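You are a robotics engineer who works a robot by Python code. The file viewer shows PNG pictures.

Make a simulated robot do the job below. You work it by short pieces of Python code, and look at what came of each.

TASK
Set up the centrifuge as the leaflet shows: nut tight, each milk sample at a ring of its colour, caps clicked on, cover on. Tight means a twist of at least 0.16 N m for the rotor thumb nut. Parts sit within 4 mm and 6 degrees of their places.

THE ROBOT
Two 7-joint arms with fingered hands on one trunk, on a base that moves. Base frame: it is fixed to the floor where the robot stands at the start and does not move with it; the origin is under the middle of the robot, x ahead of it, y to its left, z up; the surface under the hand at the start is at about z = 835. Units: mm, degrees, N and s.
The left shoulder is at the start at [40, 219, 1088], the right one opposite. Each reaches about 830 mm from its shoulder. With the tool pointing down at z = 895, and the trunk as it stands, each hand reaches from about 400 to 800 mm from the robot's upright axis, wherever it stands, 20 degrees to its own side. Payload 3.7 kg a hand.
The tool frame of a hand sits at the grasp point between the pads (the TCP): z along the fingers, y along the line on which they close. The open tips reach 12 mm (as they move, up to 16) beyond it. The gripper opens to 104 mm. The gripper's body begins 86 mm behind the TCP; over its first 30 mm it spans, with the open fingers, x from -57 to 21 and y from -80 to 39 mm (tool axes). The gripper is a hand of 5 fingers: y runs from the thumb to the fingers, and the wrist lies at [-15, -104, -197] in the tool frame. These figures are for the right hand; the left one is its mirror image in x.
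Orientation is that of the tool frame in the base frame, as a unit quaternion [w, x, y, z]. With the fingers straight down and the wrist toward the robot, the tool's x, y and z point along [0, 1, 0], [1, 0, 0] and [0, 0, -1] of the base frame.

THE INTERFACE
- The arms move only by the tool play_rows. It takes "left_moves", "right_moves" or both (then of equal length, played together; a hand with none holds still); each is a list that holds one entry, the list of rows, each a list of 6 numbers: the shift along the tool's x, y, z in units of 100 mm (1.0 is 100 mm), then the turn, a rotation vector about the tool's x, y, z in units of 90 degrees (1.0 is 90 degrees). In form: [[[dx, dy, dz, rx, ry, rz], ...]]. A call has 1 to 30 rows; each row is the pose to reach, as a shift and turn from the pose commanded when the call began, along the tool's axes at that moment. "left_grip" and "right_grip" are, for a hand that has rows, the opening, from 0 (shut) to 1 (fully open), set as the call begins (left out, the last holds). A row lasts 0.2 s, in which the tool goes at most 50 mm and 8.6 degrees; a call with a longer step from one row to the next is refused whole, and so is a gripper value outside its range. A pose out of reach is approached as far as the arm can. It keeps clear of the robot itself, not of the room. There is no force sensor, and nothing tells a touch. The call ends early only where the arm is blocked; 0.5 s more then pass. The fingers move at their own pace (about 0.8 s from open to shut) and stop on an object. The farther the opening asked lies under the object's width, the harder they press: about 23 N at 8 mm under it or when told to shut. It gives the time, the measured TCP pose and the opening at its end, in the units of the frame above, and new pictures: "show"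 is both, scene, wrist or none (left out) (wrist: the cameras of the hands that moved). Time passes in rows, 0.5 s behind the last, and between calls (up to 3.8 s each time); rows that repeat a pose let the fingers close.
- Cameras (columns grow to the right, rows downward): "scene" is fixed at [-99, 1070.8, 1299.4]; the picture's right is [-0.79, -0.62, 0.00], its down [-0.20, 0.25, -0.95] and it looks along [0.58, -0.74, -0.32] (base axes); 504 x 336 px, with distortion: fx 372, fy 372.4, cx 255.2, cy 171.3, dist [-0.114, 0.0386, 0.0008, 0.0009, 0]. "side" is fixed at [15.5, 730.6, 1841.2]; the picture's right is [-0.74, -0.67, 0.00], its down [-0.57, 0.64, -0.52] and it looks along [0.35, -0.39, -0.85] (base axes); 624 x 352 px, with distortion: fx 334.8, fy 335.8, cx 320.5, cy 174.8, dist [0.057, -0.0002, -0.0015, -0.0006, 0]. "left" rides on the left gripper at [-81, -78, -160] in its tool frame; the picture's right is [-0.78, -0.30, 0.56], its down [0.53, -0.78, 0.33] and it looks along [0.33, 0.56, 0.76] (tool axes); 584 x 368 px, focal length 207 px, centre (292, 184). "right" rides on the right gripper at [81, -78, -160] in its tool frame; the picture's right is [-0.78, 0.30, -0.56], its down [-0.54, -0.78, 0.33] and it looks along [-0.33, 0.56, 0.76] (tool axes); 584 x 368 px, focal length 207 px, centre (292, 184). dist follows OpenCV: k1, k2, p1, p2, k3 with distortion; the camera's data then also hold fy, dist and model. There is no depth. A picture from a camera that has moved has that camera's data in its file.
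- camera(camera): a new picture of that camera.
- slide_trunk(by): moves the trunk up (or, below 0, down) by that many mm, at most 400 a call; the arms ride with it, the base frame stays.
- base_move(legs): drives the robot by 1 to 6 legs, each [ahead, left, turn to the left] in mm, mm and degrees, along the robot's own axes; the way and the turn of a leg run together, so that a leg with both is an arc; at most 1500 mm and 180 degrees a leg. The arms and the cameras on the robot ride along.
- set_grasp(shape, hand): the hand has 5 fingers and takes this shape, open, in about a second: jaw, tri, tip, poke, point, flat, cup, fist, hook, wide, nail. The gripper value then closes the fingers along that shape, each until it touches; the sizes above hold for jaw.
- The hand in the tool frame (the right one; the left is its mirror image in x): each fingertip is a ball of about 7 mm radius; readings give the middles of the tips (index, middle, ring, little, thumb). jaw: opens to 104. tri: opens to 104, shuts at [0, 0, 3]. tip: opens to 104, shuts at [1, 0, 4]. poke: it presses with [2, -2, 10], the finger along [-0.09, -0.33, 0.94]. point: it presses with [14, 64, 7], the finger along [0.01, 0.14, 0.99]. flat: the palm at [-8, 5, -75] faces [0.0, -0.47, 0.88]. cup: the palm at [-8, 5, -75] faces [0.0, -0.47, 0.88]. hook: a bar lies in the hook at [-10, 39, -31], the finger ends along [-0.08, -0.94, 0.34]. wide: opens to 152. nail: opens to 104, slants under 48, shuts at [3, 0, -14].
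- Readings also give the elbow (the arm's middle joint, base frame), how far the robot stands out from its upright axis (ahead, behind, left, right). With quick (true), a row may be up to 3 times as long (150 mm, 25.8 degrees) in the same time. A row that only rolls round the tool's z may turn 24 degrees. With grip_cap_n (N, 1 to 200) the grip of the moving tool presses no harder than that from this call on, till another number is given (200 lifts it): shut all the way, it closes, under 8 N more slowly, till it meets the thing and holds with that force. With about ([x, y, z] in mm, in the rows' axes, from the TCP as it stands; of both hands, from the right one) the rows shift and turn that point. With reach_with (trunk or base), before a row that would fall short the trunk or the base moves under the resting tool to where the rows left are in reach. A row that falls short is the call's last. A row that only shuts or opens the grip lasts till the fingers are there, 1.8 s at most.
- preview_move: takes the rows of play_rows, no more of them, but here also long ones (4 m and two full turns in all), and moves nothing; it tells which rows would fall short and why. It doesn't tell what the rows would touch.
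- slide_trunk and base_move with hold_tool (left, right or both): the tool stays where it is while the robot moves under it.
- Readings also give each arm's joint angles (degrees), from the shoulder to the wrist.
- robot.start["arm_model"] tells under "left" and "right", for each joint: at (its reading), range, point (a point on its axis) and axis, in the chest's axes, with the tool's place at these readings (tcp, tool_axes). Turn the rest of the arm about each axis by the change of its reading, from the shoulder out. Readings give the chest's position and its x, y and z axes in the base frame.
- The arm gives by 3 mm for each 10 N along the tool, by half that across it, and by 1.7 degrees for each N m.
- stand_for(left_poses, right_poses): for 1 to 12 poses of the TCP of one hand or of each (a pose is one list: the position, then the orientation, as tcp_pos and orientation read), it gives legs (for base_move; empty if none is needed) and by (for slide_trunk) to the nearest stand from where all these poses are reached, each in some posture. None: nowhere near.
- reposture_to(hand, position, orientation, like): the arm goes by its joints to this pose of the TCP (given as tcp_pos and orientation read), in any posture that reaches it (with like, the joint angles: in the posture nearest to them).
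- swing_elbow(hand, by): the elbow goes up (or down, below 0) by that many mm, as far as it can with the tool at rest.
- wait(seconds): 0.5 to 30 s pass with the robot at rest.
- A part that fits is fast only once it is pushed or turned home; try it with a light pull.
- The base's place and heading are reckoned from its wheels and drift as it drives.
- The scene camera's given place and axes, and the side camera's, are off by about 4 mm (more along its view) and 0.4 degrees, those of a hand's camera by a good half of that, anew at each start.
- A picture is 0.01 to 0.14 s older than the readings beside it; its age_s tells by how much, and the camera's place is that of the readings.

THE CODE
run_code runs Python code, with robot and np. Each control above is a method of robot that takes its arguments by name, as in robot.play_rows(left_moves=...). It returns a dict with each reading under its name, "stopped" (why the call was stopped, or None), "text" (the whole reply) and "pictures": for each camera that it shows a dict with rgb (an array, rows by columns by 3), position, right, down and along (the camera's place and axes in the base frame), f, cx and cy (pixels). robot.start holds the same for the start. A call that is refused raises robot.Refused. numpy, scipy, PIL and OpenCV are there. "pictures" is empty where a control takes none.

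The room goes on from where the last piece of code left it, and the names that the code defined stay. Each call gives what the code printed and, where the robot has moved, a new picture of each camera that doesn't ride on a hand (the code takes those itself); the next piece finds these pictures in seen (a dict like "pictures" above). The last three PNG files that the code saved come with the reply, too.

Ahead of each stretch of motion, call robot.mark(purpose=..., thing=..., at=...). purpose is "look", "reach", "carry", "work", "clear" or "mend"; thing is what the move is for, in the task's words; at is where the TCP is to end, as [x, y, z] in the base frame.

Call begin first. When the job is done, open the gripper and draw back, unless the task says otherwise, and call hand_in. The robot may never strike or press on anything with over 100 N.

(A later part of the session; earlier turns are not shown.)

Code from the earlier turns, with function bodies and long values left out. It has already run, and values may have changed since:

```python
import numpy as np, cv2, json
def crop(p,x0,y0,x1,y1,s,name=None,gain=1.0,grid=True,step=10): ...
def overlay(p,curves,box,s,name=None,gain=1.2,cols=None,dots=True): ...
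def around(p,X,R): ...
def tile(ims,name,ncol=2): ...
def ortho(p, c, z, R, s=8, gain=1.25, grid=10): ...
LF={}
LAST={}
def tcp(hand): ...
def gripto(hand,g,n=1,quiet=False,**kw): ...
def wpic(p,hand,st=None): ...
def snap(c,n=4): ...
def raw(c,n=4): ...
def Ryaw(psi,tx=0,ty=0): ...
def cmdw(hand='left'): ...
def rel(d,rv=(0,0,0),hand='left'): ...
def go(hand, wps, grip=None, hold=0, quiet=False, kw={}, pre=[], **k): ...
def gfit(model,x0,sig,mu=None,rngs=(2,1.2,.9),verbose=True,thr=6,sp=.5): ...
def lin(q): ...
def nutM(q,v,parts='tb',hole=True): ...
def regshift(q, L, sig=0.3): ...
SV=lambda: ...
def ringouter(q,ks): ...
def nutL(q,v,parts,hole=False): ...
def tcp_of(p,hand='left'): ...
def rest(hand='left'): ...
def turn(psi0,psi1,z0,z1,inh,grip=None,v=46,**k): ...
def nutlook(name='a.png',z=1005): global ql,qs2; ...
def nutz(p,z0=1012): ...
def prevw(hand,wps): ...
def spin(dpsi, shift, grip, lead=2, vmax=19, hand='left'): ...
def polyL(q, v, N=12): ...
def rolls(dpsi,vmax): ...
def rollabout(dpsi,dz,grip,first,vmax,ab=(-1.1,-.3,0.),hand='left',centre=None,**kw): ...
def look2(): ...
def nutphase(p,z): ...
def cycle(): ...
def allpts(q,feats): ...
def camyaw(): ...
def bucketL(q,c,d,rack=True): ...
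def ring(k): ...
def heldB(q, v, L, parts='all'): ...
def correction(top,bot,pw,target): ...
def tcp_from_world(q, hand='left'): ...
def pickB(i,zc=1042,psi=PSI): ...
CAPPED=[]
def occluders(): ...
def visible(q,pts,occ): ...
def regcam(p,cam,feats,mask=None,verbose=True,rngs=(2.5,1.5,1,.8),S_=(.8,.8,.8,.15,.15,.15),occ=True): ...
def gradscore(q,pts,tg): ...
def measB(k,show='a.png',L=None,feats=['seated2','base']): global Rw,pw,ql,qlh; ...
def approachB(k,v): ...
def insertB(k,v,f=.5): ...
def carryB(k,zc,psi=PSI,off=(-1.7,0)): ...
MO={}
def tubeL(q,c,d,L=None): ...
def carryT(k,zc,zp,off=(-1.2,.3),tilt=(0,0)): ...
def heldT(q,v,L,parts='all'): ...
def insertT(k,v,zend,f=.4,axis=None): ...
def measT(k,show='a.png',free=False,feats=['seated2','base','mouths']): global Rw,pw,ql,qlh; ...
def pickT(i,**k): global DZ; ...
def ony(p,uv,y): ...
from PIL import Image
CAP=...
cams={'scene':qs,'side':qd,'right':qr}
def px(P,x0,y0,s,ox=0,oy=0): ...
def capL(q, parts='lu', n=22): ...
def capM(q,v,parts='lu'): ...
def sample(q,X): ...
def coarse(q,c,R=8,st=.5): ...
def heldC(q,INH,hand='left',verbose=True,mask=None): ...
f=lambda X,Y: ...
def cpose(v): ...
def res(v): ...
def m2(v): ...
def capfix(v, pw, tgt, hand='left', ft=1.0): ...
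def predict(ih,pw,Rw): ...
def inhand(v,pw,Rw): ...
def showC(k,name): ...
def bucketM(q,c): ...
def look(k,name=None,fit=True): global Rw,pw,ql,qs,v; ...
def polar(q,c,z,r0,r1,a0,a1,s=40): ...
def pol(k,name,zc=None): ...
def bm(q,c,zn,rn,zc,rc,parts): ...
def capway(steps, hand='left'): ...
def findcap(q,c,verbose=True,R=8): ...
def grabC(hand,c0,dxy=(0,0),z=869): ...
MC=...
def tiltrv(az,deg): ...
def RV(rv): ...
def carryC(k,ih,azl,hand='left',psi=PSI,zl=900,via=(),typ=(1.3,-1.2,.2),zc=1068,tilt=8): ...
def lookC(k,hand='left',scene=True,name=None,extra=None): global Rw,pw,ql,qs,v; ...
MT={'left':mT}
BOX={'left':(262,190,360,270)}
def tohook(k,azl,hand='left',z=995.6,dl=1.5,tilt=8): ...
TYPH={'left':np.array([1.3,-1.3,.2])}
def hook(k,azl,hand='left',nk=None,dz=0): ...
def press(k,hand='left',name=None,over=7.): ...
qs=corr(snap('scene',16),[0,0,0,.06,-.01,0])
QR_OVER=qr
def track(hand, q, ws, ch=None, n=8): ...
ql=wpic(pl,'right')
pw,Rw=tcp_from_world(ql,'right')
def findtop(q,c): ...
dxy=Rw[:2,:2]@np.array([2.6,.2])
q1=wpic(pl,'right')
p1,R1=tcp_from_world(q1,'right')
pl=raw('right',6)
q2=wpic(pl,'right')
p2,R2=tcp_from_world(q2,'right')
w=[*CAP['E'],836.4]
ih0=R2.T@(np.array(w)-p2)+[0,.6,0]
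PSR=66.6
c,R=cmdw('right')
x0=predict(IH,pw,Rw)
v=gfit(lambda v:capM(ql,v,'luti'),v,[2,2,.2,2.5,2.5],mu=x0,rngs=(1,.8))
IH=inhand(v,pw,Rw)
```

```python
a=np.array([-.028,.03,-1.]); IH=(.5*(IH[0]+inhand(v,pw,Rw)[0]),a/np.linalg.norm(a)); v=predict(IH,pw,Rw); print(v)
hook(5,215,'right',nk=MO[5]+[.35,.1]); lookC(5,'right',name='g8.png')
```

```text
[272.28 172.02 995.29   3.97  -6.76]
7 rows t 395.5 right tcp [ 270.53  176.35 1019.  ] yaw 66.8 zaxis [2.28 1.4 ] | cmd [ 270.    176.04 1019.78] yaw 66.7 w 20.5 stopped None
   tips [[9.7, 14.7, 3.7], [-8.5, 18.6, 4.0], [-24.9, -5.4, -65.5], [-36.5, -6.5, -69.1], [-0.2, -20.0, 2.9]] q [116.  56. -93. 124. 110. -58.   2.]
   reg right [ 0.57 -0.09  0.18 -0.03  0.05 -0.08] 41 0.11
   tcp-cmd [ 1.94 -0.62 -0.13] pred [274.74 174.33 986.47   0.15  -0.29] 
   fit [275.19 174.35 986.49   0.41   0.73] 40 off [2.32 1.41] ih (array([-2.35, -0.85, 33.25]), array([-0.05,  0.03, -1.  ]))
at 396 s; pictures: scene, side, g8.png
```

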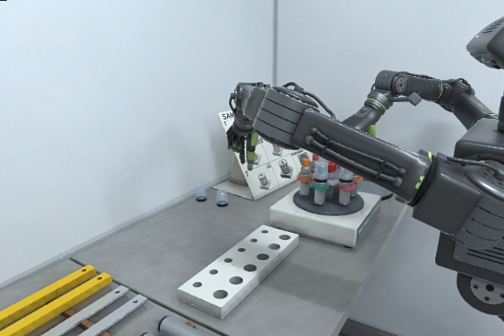

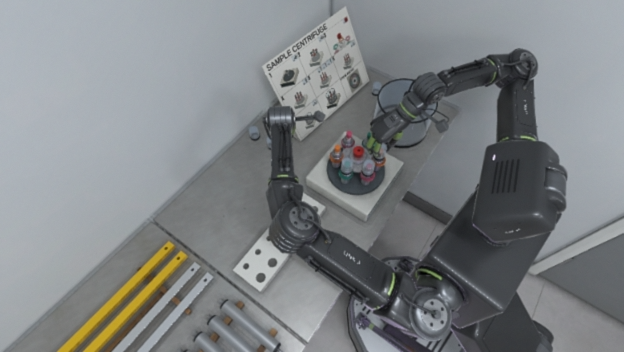

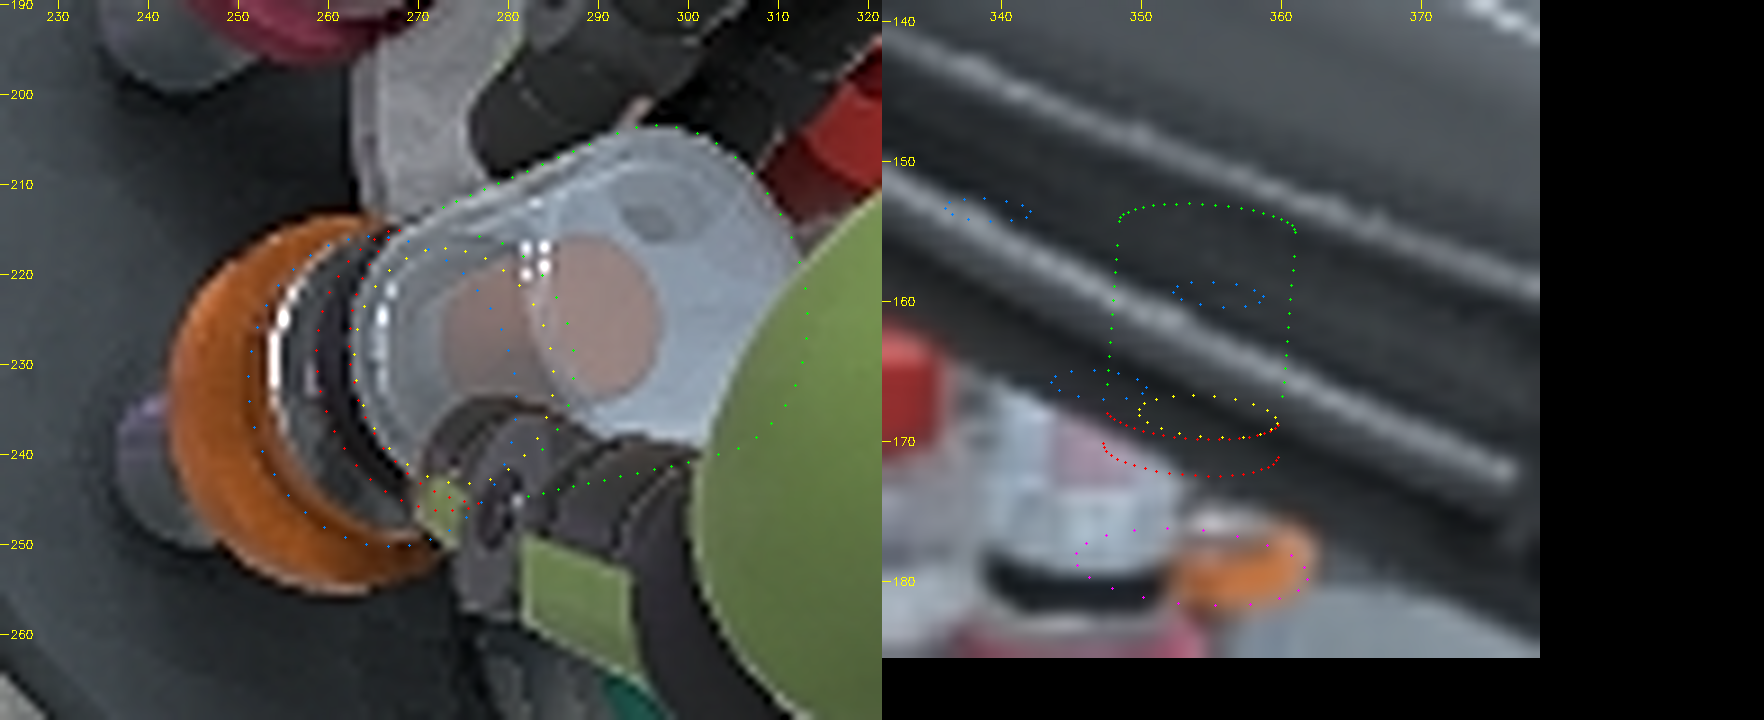

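```python
def press(k,hand='left',name=None,over=7.):
    s=(ring(k)-v[:2])*.8
    go(hand,[(rel([*s,978.7-v[2]+2],hand=hand),5),(rel([*s,978.7-v[2]-over],hand=hand),3)],acc=.1,blend=0,hold=1)
    pl=raw(hand,4); q=regcam(pl,hand,['seated2','base'],MT[hand]); p_,R_=tcp_from_world(q,hand)
    lag=.5*(p_[2]+tcp(hand)[0][2])-cmdw(hand)[0][2]; print('   lag %.1f'%lag,'cap z',predict(IH,p_,R_)[2])
    s1=raw('scene',10); ims=[crop(q,*BOX[hand],8,None,1.4),crop(s1,*around(qs,np.array([*MO[k],985.]),50),15,None,1.2)]
    go(hand,[(rel([0,0,lag+5.5],hand=hand),5)],acc=.1)
    pl=raw(hand,4); s1=raw('scene',10); ims+=[crop(pl,*BOX[hand],8,None,1.4),crop(s1,*around(qs,np.array([*MO[k],985.]),50),15,None,1.2)]
    tile(ims,name,2)
IH=inhand(v,pw,Rw); press(5,'right',name='g9.png')
```

```text
6 rows t 396.8 right tcp [ 269.73  176.05 1011.3 ] yaw 66.8 zaxis [2.37 1.27] | cmd [ 268.54  175.32 1004.99] yaw 66.7 w 20.6 stopped None
   tips [[9.1, 14.9, 2.6], [-8.5, 18.6, 4.0], [-24.9, -5.4, -65.5], [-36.5, -6.5, -69.1], [-1.1, -20.3, 2.6]] q [115.  57. -93. 125. 108. -58.   2.]
   reg right [ 0.57  0.2   0.21 -0.11  0.03 -0.1 ] 39 0.21
   lag 6.3 cap z 978.1172933914902
3 rows t 397.7 right tcp [ 268.73  174.35 1016.2 ] yaw 66.7 zaxis [1.9  1.25] | cmd [ 268.54  175.32 1016.79] yaw 66.7 w 20.5 stopped None
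   tips [[9.9, 15.2, 4.4], [-8.5, 18.6, 4.0], [-24.9, -5.4, -65.5], [-36.5, -6.5, -69.1], [0.3, -20.4, 2.3]] q [115.  57. -92. 125. 109. -59.   2.]
at 398 s; pictures: scene, side, g9.png
```

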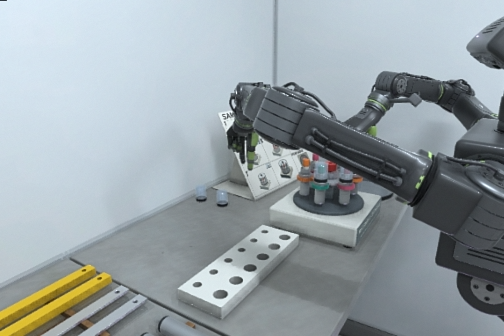

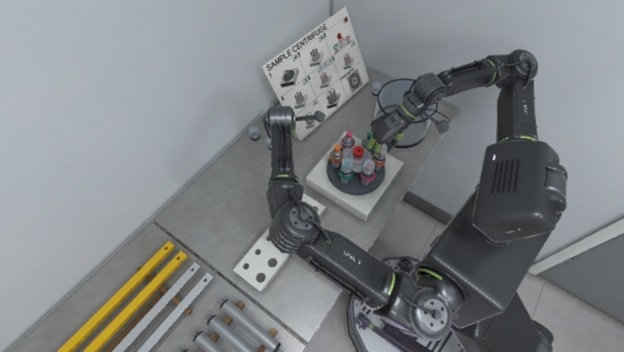

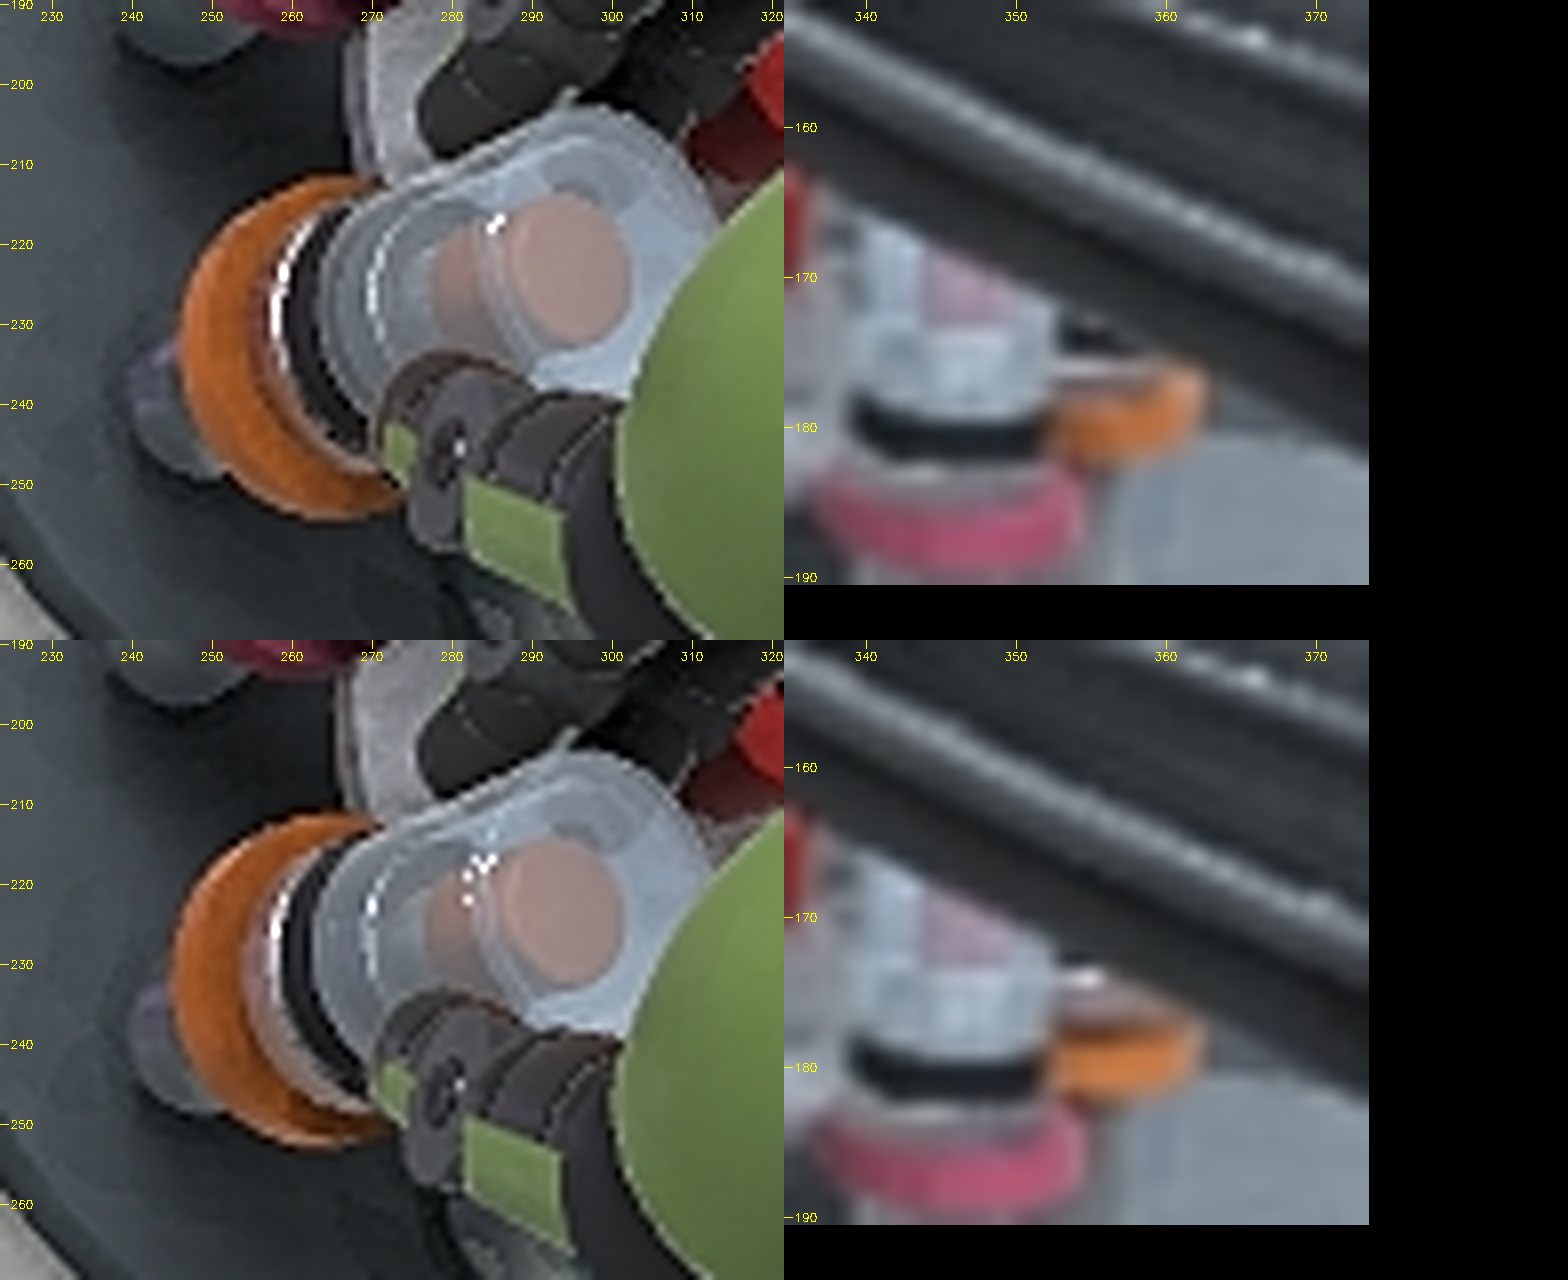

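```python
go('right',[(rel([0,0,-5.8],hand='right'),4)],acc=.1)
CAPPED.append(5); MO[5]=ring(5).copy()
YF=30; g=CAP['F']-Ryaw(YF)[:2,:2]@np.array([-2,-2.2])-[1.2,-1.2]
robot.mark(purpose='reach',thing='cap',at=[*map(float,g),869.])
c,R=cmdw('right')
go('right',[([c[0],c[1],1058,R],25),[g[0],g[1],1062,YF],[*g,950,YF],([*g,900,YF],20)],grip=.46,pre=[[0,0,0],[0,0,.5]],blend=[14,40,20,0],acc=.22)
print(LAST['right_elbow'])
pl=raw('right',4); ql=wpic(pl,'right'); pw,Rw=tcp_from_world(ql,'right'); print(pw,pw-cmdw('right')[0])
v=findcap(ql,CAP['F'],R=5); print(Rw.T@(v-pw))
qd=snap('side',4)
tile([overlay(ql,[capM(ql,v,'lu')[0][1],capM(ql,v,'tis')[0][1]],(194,160,334,280),7,None,1.3),crop(qd,330,20,510,180,5,None,1.2)],'h1.png')
```

```text
2 rows t 398.3 right tcp [ 268.23  175.95 1011.2 ] yaw 66.8 zaxis [1.99 1.11] | cmd [ 268.54  175.32 1010.99] yaw 66.7 w 20.5 stopped None
   tips [[9.9, 15.2, 4.4], [-8.5, 18.6, 4.0], [-24.9, -5.4, -65.5], [-36.5, -6.5, -69.1], [0.3, -20.4, 2.3]] q [115.  57. -92. 125. 108. -58.   2.]
20 rows t 404.0 right tcp [ 518.64 -163.54  900.4 ] yaw 30.3 zaxis [0.06 0.1 ] | cmd [ 518.39 -163.62  900.  ] yaw 30.0 w 48.0 stopped None
   tips [[8.8, 31.3, 4.4], [-9.4, 31.1, 3.8], [-24.8, -7.4, -54.4], [-36.2, -8.0, -60.5], [-0.5, -32.0, 3.2]] q [ 94.  53. -95.  48. 116. -61. -42.]
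[140.9, -179.5, 1096.8]
[ 519.69 -165.57  900.06] [ 1.31 -1.96  0.06]
 gfit [ 518.79 -167.52  836.4 ] ± [0.13 0.16 0.1 ] n 42 good 37 med 0.11
[-1.24 -1.82 63.66]
at 404 s; pictures: scene, side, h1.png
```

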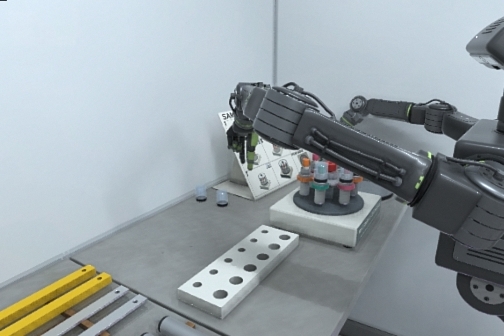

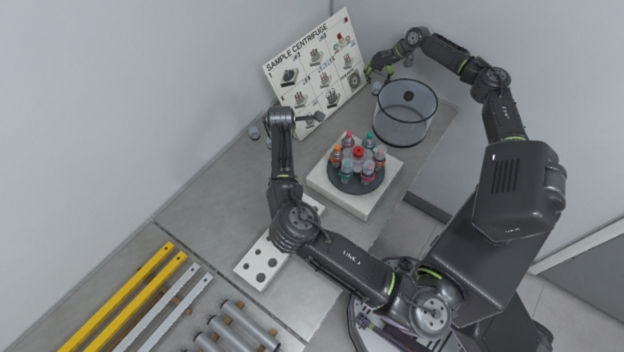

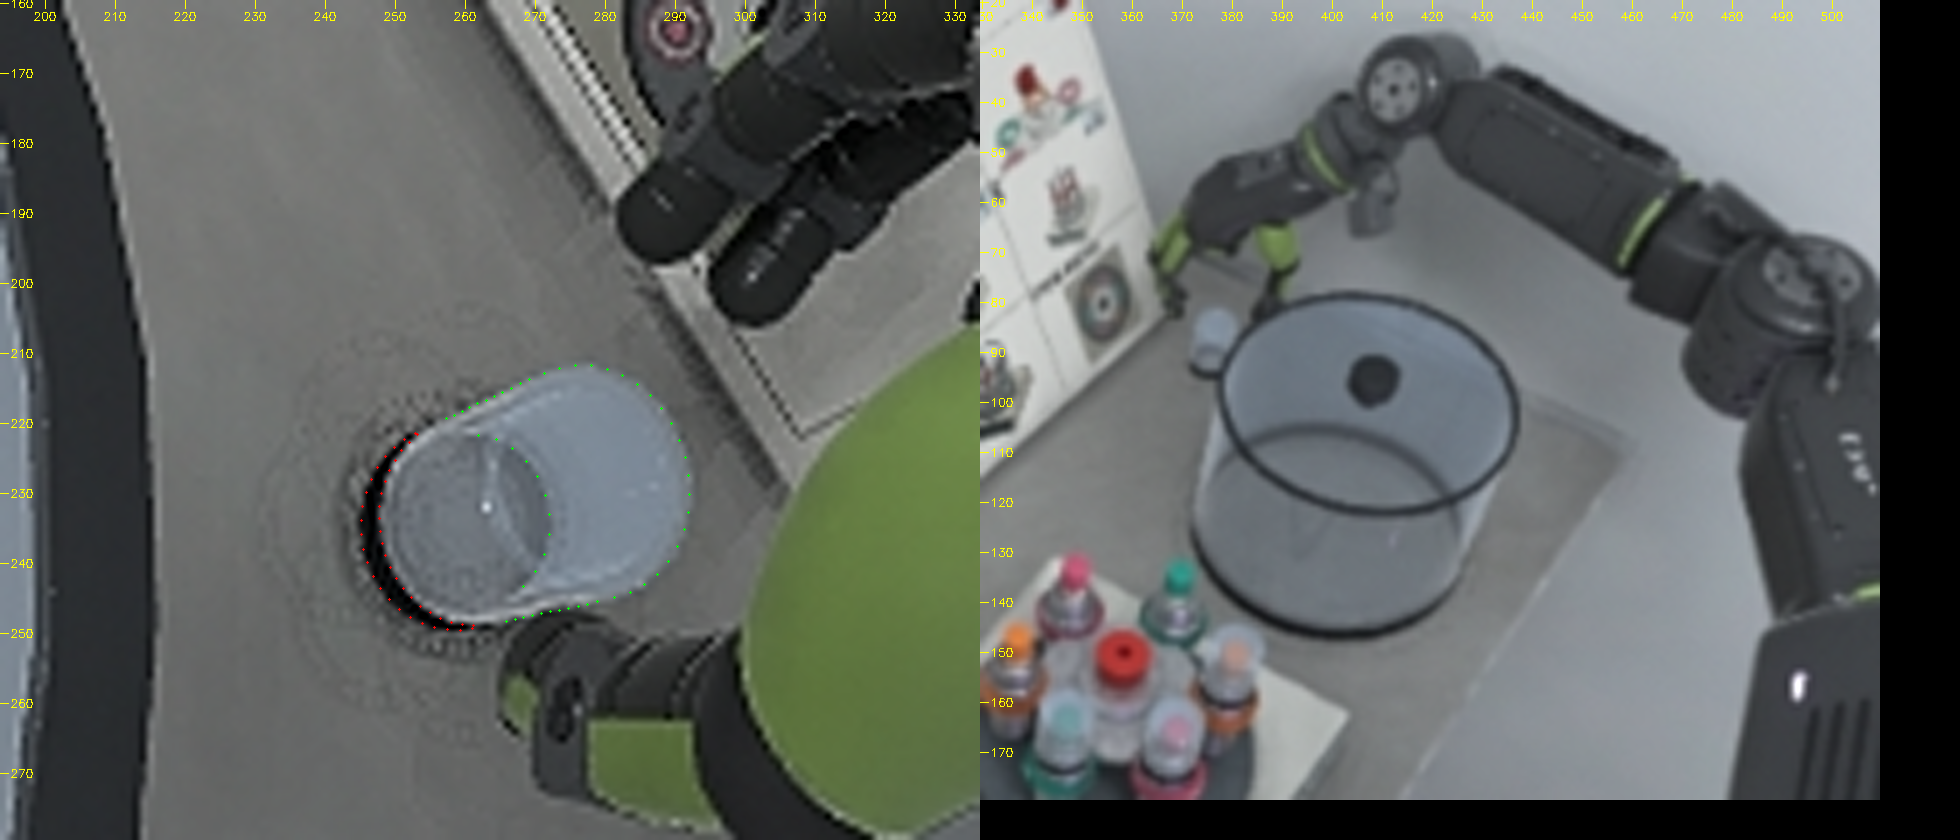

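```python
QR_F=ql
IH,im0=grabC('right',v[:2],dxy=Rw[:2,:2]@np.array([.4,.3]))
c,R=cmdw('right')
carryC(0,IH,215,hand='right',psi=PSR,via=[[c[0],c[1],1075,R]],typ=(1.2,-1.3,.5))
print(LAST['right_elbow'])
lookC(0,'right',name='h2.png',extra=[im0])
```

```text
4 rows t 405.2 right tcp [ 516.84 -165.03  868.4 ] yaw 30.3 zaxis [-0.1   0.06] | cmd [ 518.44 -163.12  869.  ] yaw 30.0 w 48.0 stopped None
   tips [[8.8, 31.3, 4.4], [-9.4, 31.1, 3.8], [-24.8, -7.4, -54.4], [-36.2, -8.0, -60.5], [-0.5, -32.0, 3.2]] q [ 90.  53. -94.  49. 117. -58. -43.]
   before [-1.59 -1.94 32.8 ] [ 518.65 -166.25  869.2 ]
t 406.7 right tcp [ 517.04 -164.93  868.7 ] yaw 30.3 zaxis [0.06 0.1 ] | cmd [ 518.44 -163.12  869.  ] yaw 30.0 w 25.7 stopped None
   tips [[9.3, 14.5, 3.6], [-9.1, 17.5, 2.6], [-24.8, -7.4, -54.4], [-36.2, -8.0, -60.5], [0.3, -26.5, 2.9]] q [ 90.  53. -94.  49. 117. -58. -43.]
 gfit [ 516.51 -169.56  836.41   -0.03    0.6 ] ± [0.2  0.2  0.1  0.52 0.6 ] n 52 good 46 med 0.13
   after (array([-1.84, -3.66, 32.6 ]), array([-0.  ,  0.01, -1.  ])) [ 518.73 -166.13  869.55] 869.0144793749341
16 rows t 410.3 right tcp [ 328.1   149.49 1056.8 ] yaw 66.5 zaxis [7.02 5.06] | cmd [ 328.34  148.9  1058.06] yaw 66.9 w 19.4 stopped None
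   tips [[9.3, 12.5, 3.9], [-7.8, 17.3, 4.0], [-25.3, -3.8, -66.0], [-36.9, -4.4, -71.7], [0.0, -22.1, 3.0]] q [115.  58. -90. 113. 114. -60. -11.]
[107.2, -191.5, 1163.0]
   reg right [ 0.86 -0.82  0.55  0.03  0.11 -0.  ] 63 0.2
   tcp-cmd [ 0.78 -0.17  0.09] pred [ 333.46  147.49 1025.6     4.6    -6.73] 
   fit [ 333.44  148.1  1025.61    4.59   -5.46] 50 off [-0.34  1.75] ih (array([-1.58, -3.12, 32.64]), array([-0.03,  0.02, -1.  ]))
at 410 s; pictures: scene, side
```

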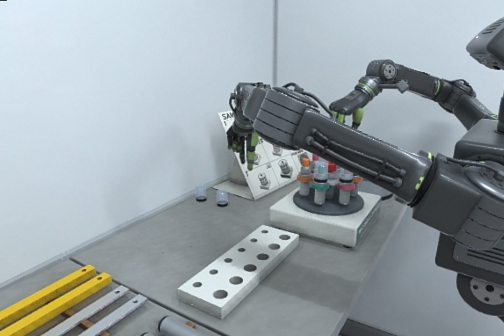

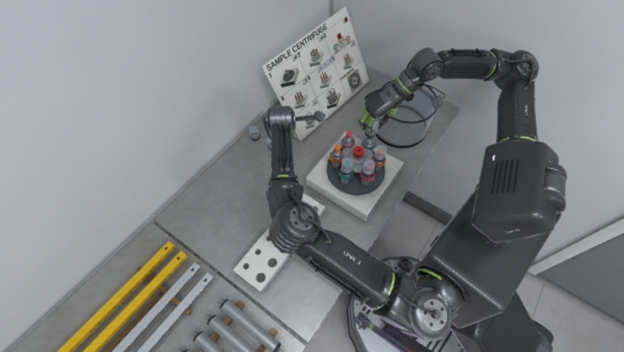

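```python
def mixIH(f=.5):
    global IH,v
    n=inhand(v,pw,Rw); a=IH[1]*(1-f)+n[1]*f; IH=(np.r_[n[0][:2]*.8+IH[0][:2]*.2,IH[0][2]],a/np.linalg.norm(a)); v=predict(IH,pw,Rw); print('   use',v)
mixIH()
tohook(0,215,'right'); lookC(0,'right',name='h3.png')
```

```text
use [ 333.44  147.97 1025.64    4.59   -6.09]
   d [ -1.2   -2.15 -30.07] [ 0.   -0.46  0.  ]
5 rows t 411.8 right tcp [ 325.9   146.89 1028.2 ] yaw 66.5 zaxis [7.02 5.06] | cmd [ 327.14  146.75 1027.99] yaw 66.9 w 19.4 stopped None
   tips [[9.3, 12.5, 3.9], [-7.8, 17.3, 4.0], [-25.3, -3.8, -66.0], [-36.9, -4.4, -71.7], [0.0, -22.1, 3.0]] q [112.  60. -91. 116. 111. -56. -11.]
   reg right [ 0.31 -0.53 -0.08 -0.01  0.02 -0.02] 57 0.2
   tcp-cmd [ 1.   -0.74  0.32] pred [332.45 145.23 995.8    4.55  -6.07] 
   fit [332.46 145.22 995.79   4.33  -5.41] 47 off [-1.32 -1.13] ih (array([-1.65, -3.23, 32.61]), array([-0.02,  0.02, -1.  ]))
at 412 s; pictures: scene, side, h3.png
```

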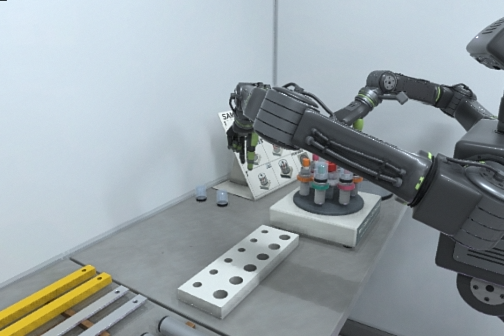

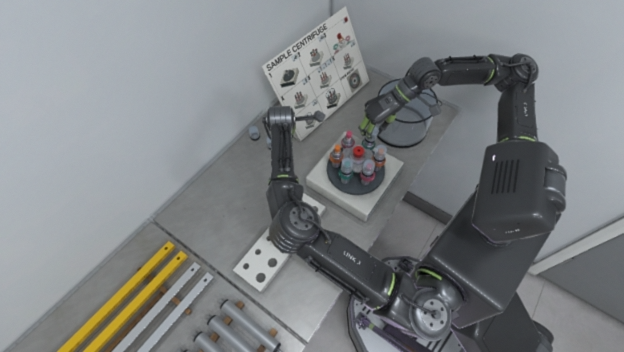

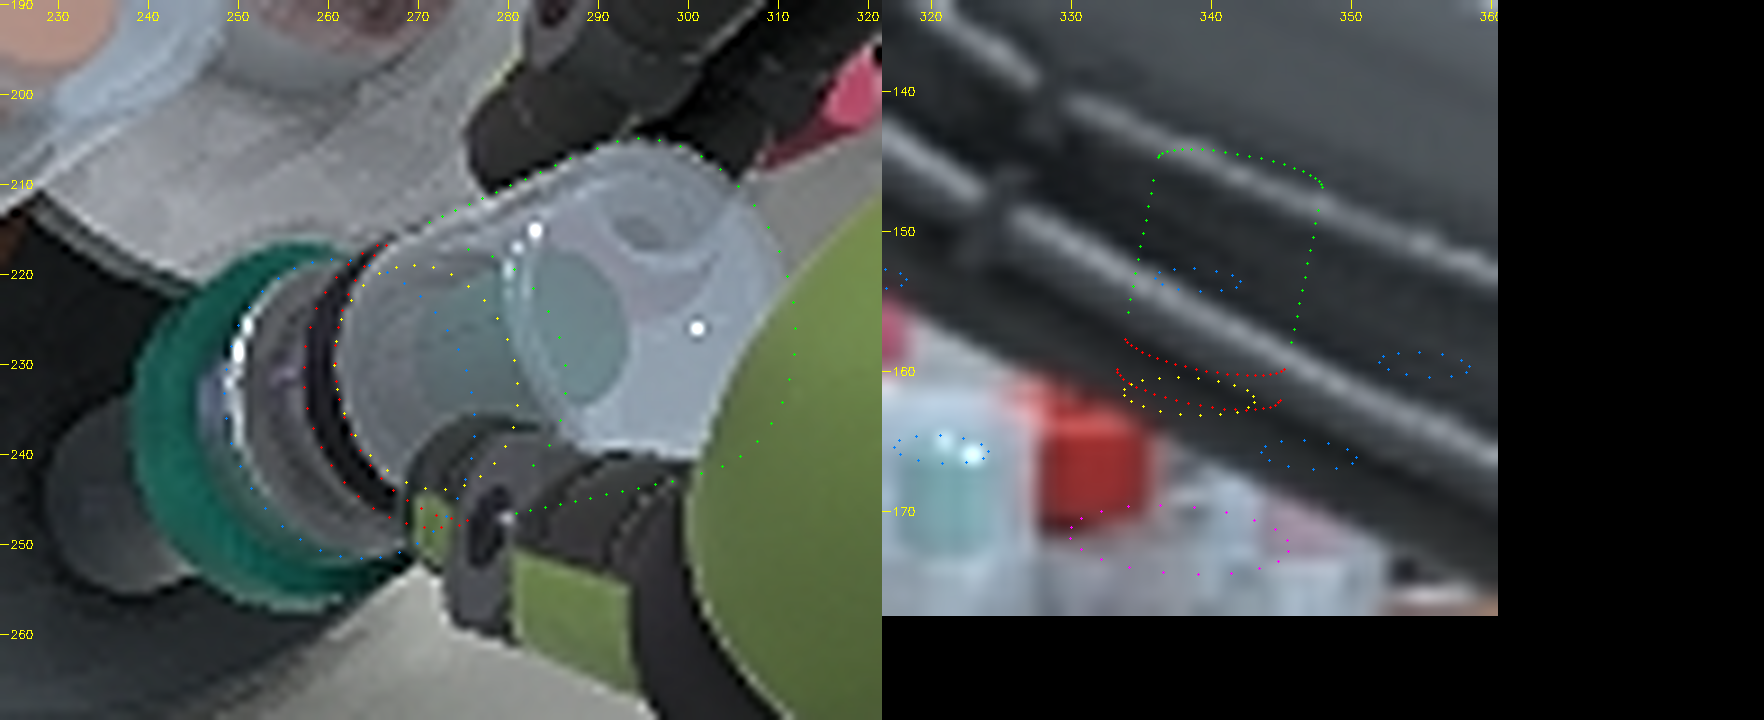

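```python
def hook(k,azl,hand='left',nk=None,dz=0):
    u=np.array([np.cos(np.radians(azl)),np.sin(np.radians(azl))]); n=MO[k] if nk is None else nk; w=[]
    for dl,z,ft,sp in[(1.1,994.6,0,2.),(-.8,993.9,0,1.6),(-1.5,990.4,.35,9),(-.6,987.,1,14)]:
        d,rv=capfix(v,pw,np.r_[n+dl*u,z+dz],ft=ft); w.append((rel(d,rv,hand),sp))
    robot.mark(purpose='work',thing='cap',at=[float(x) for x in np.array(w[-1][0][:3])-[0,0,8]])
    go(hand,w,acc=.1,blend=.4)
mixIH(.3)
hook(0,215,'right',nk=MO[0]+[.3,.1]); lookC(0,'right',name='h4.png')
if v[2]<988.3 and np.hypot(v[3],v[4])<2.5:
    IH=inhand(v,pw,Rw); press(0,'right',name='h5.png')
```

```text
use [332.46 145.22 995.8    4.48  -5.87]
8 rows t 413.7 right tcp [ 331.9   151.18 1018.6 ] yaw 66.6 zaxis [1.71 0.35] | cmd [ 332.59  150.87 1019.3 ] yaw 66.7 w 19.5 stopped None
   tips [[9.3, 12.5, 3.9], [-7.8, 17.3, 4.0], [-25.3, -3.8, -66.0], [-36.9, -4.4, -71.7], [0.0, -22.1, 3.0]] q [112.  54. -93. 111. 112. -61. -10.]
   reg right [ 0.88 -0.3   0.26 -0.05  0.06 -0.  ] 64 0.14
   tcp-cmd [ 1.02 -0.58  0.47] pred [334.88 146.82 987.17  -0.22  -0.51] 
   fit [334.94 147.03 987.18   0.26  -0.73] 39 off [1.16 0.68] ih (array([-1.62, -3.02, 32.6 ]), array([-0.02,  0.01, -1.  ]))
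6 rows t 415.0 right tcp [ 332.9   151.38 1011.5 ] yaw 66.5 zaxis [2.28 0.81] | cmd [ 331.6   150.45 1003.82] yaw 66.7 w 19.0 stopped None
   tips [[10.2, 12.5, 4.3], [-9.0, 16.1, 2.7], [-25.3, -3.8, -66.0], [-36.9, -4.4, -71.7], [0.7, -21.9, 2.6]] q [111.  55. -93. 112. 111. -60. -10.]
   reg right [ 0.4   0.42  0.81 -0.09  0.02 -0.12] 62 0.19
   lag 8.1 cap z 979.709464670482
3 rows t 416.0 right tcp [ 332.    150.78 1016.9 ] yaw 66.6 zaxis [1.85 0.44] | cmd [ 331.6   150.45 1017.4 ] yaw 66.7 w 19.0 stopped None
   tips [[8.9, 13.2, 3.6], [-8.7, 16.8, 2.4], [-25.3, -3.8, -66.0], [-36.9, -4.4, -71.7], [0.7, -21.9, 2.6]] q [111.  54. -92. 111. 112. -62. -10.]
at 416 s; pictures: scene, side, h4.png, h5.png
```

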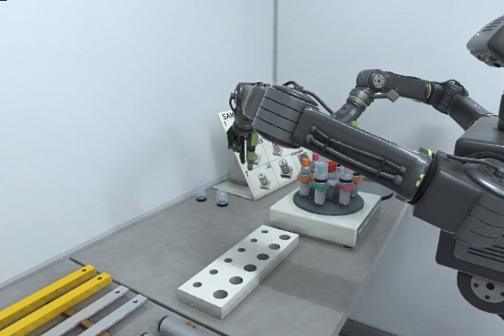

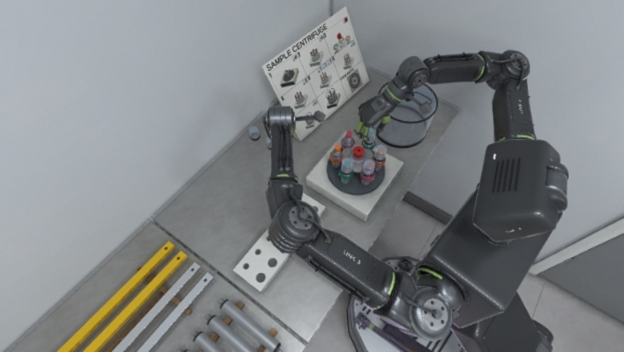

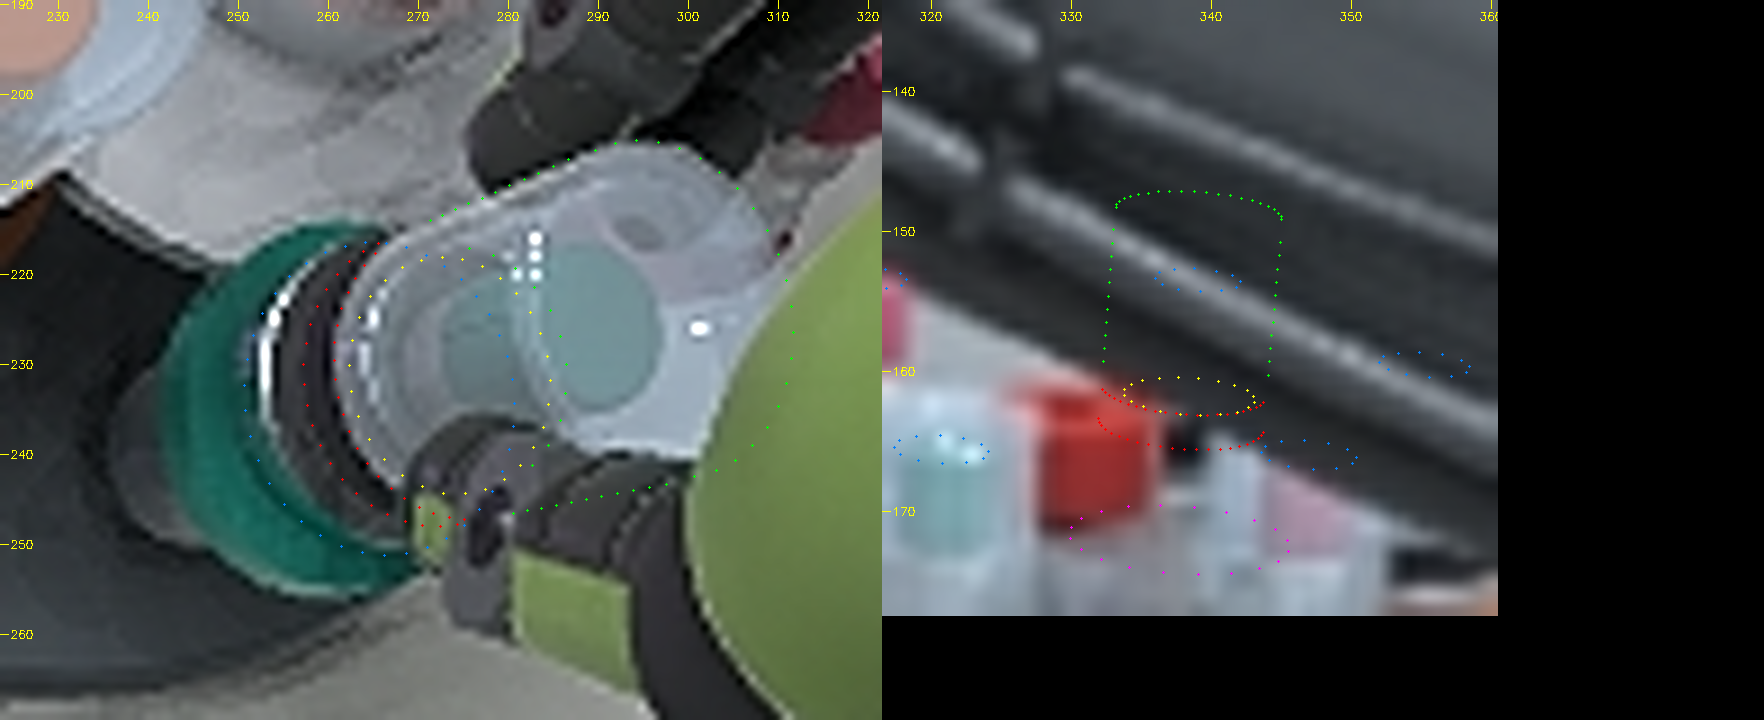

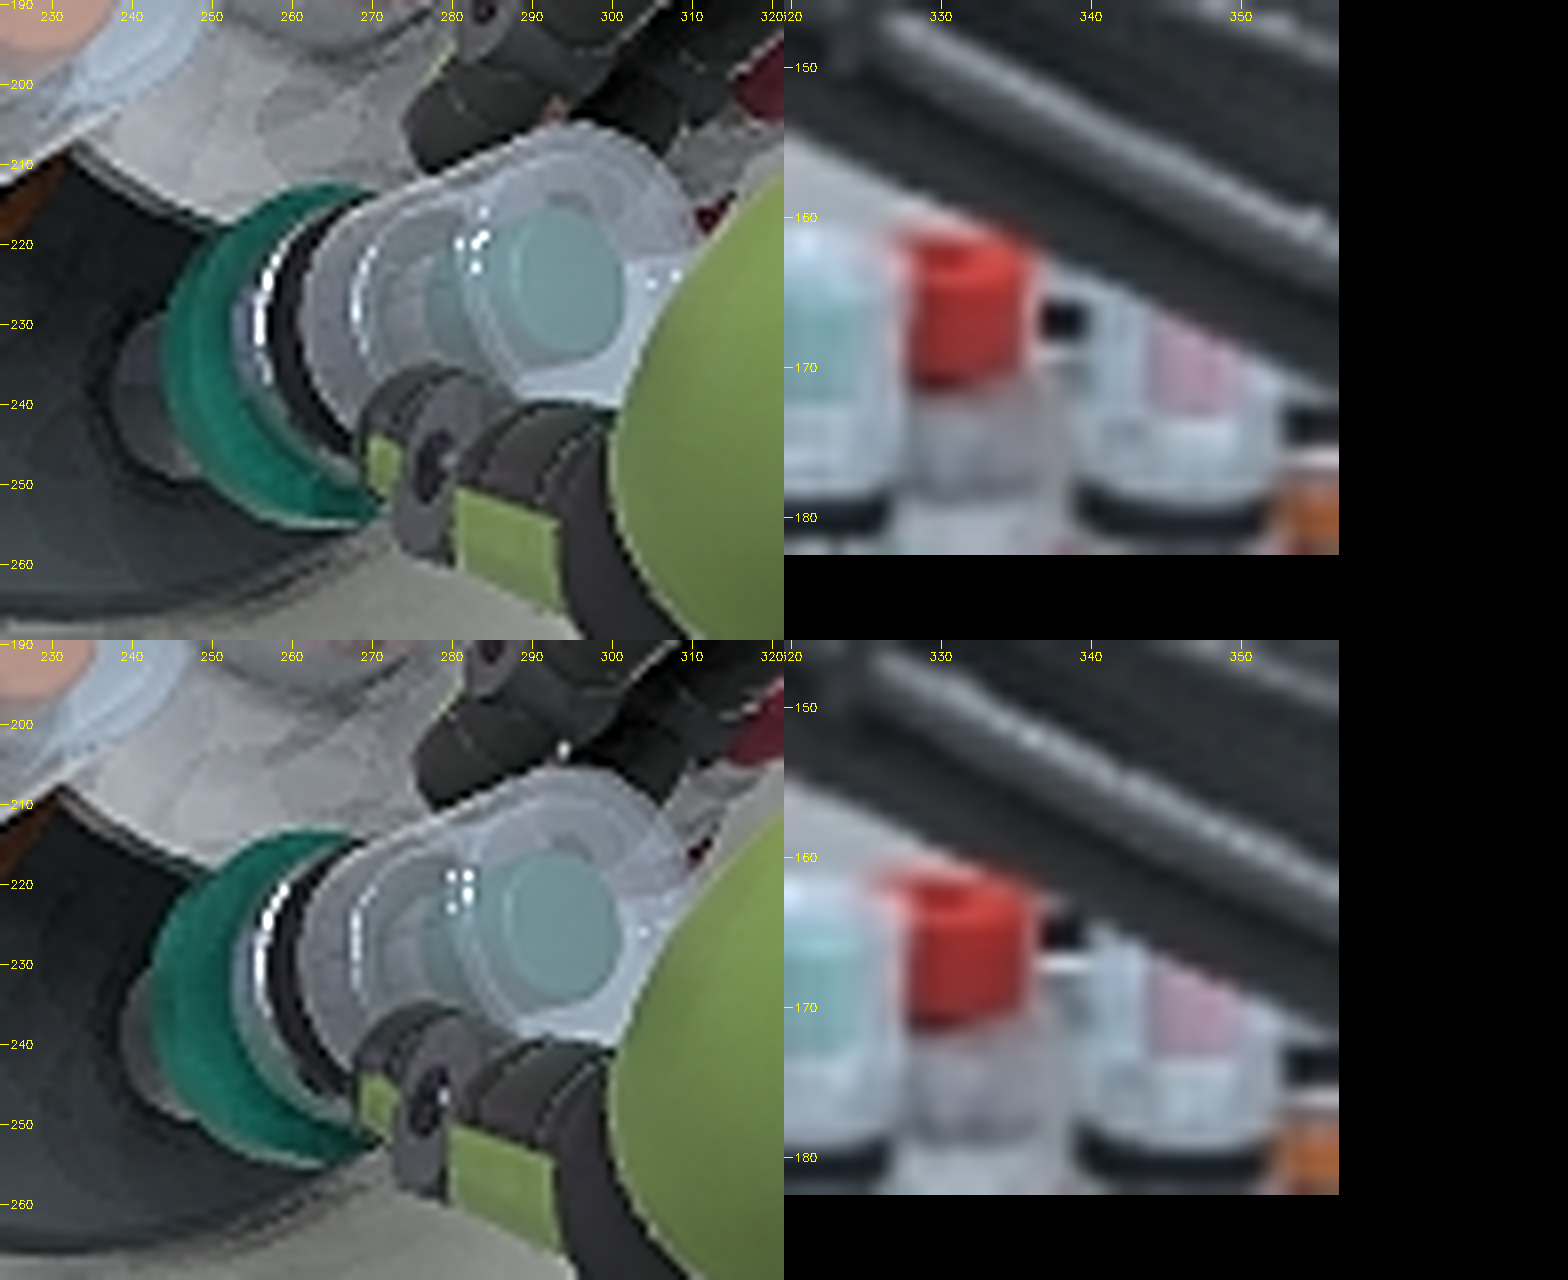

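```python
go('right',[(rel([0,0,-6.],hand='right'),4)],acc=.1)
CAPPED.append(0); MO[0]=ring(0).copy()
robot.mark(purpose='clear',thing='cap',at=[240.,-90.,1075.])
c,R=cmdw('right')
go('right',[([c[0],c[1],1066,R],25),[240,-90,1075,35]],grip=.47,pre=[[0,0,0],[0,0,.5]],blend=[18,0],acc=.22)
print(LAST['right_elbow'],LAST['left_elbow'],LAST['robot x, y, heading'],LAST['stands out'])
B0=np.array(LAST['robot x, y, heading']); CH0=np.array(LAST['chest position'])
print(tcp('left')[0],cmdw('left')[0])
qd=snap('side',4); Image.fromarray(qd['rgb']).resize((1248,704),Image.LANCZOS).save('h6.png')
```

```text
2 rows t 416.8 right tcp [ 332.4   152.18 1013.7 ] yaw 66.6 zaxis [1.87 0.55] | cmd [ 331.6   150.45 1011.4 ] yaw 66.7 w 20.3 stopped None
   tips [[8.9, 13.2, 3.6], [-8.7, 16.8, 2.4], [-25.3, -3.8, -66.0], [-36.9, -4.4, -71.7], [0.7, -21.9, 2.6]] q [111.  55. -92. 112. 111. -61. -10.]
13 rows t 420.6 right tcp [ 240.42  -89.31 1075.4 ] yaw 34.9 zaxis [0.16 0.3 ] | cmd [ 240.  -90. 1075.] yaw 35.0 w 48.8 stopped None
   tips [[8.7, 32.4, 3.9], [-9.2, 30.5, 4.4], [-24.8, -6.9, -54.4], [-35.8, -7.0, -61.7], [0.2, -32.9, 3.2]] q [122.  91. -82. 114. 112. -89.  -5.]
[-54.4, -254.0, 1099.1] [234.1, 571.1, 1189.4] [-100.8, 283.1, -0.5] [696.0, 386.0, 364.0, 600.0]
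[534.98 303.25 989.8 ] [535. 305. 990.]
at 421 s; pictures: scene, side, h6.png
```

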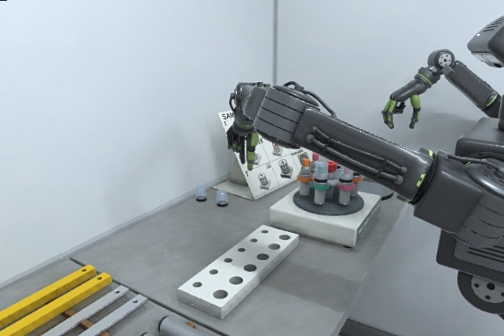

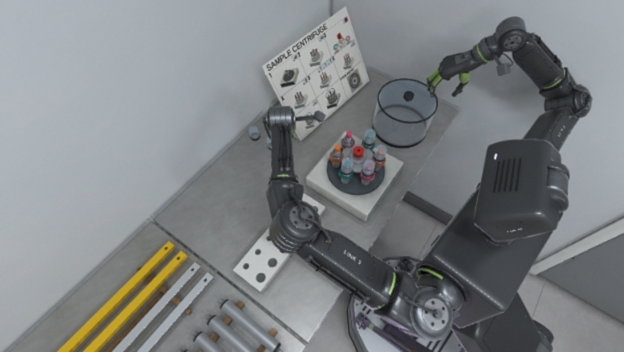

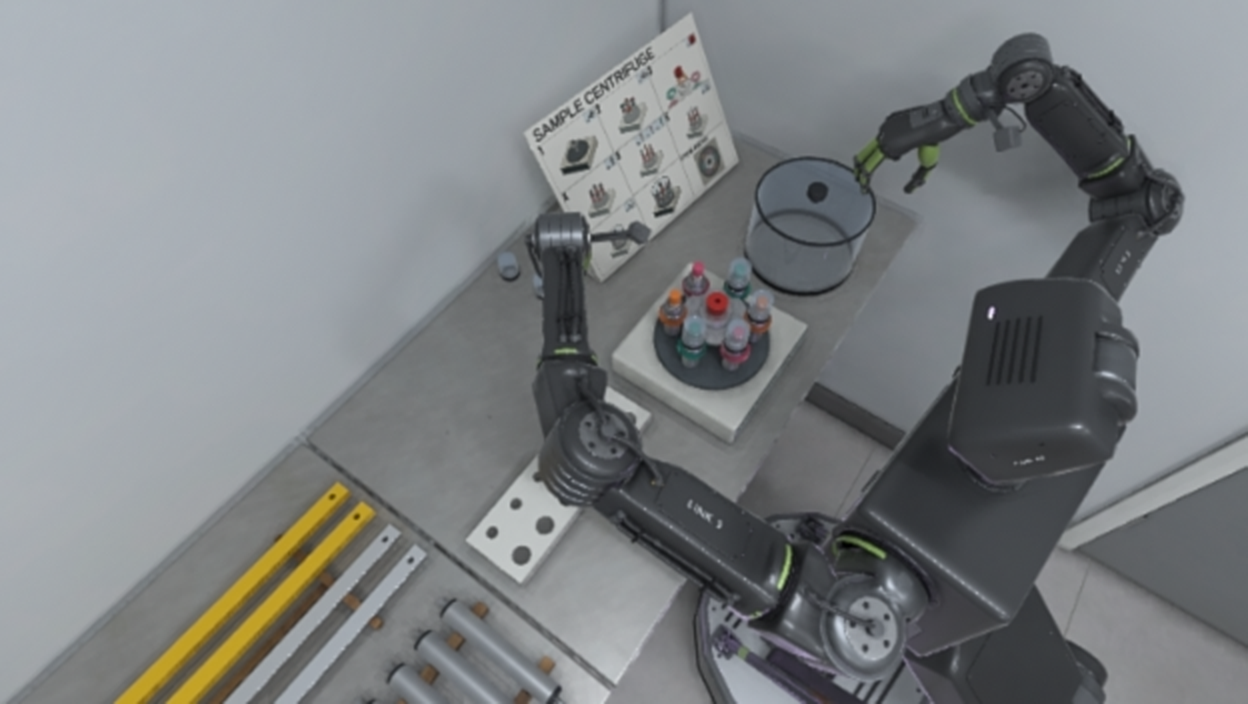

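```python
print({k:(np.round(x,1) if not isinstance(x,dict) else '..') for k,x in LF.items()})
pl=raw('left',10); ql=wpic(pl,'left')
ims=[ortho(cams['l3'],[720,320],836.4,90,s=5,gain=1.4,grid=20),ortho(ql,[700,280],836.4,110,s=4,gain=1.4,grid=20),ortho(QR_OVER,[700,280],836.4,110,s=4,gain=1.4,grid=20),ortho(cams['l2'],[720,320],836.4,90,s=5,gain=1.4,grid=20)]
tile(ims,'h7.png',2)
Image.fromarray(pl['rgb']).resize((1168,736),Image.LANCZOS).save('h8.png')
```

```text
{'tl': array([ 726.3,  219.6, 1100.5]), 'tr': array([ 726.3, -199.3, 1097.4]), 'br': array([ 586.4, -214. ,  823.9]), 'bl': array([575.3, 219.2, 838.5])}
at 421 s; pictures: h7.png, h8.png
```

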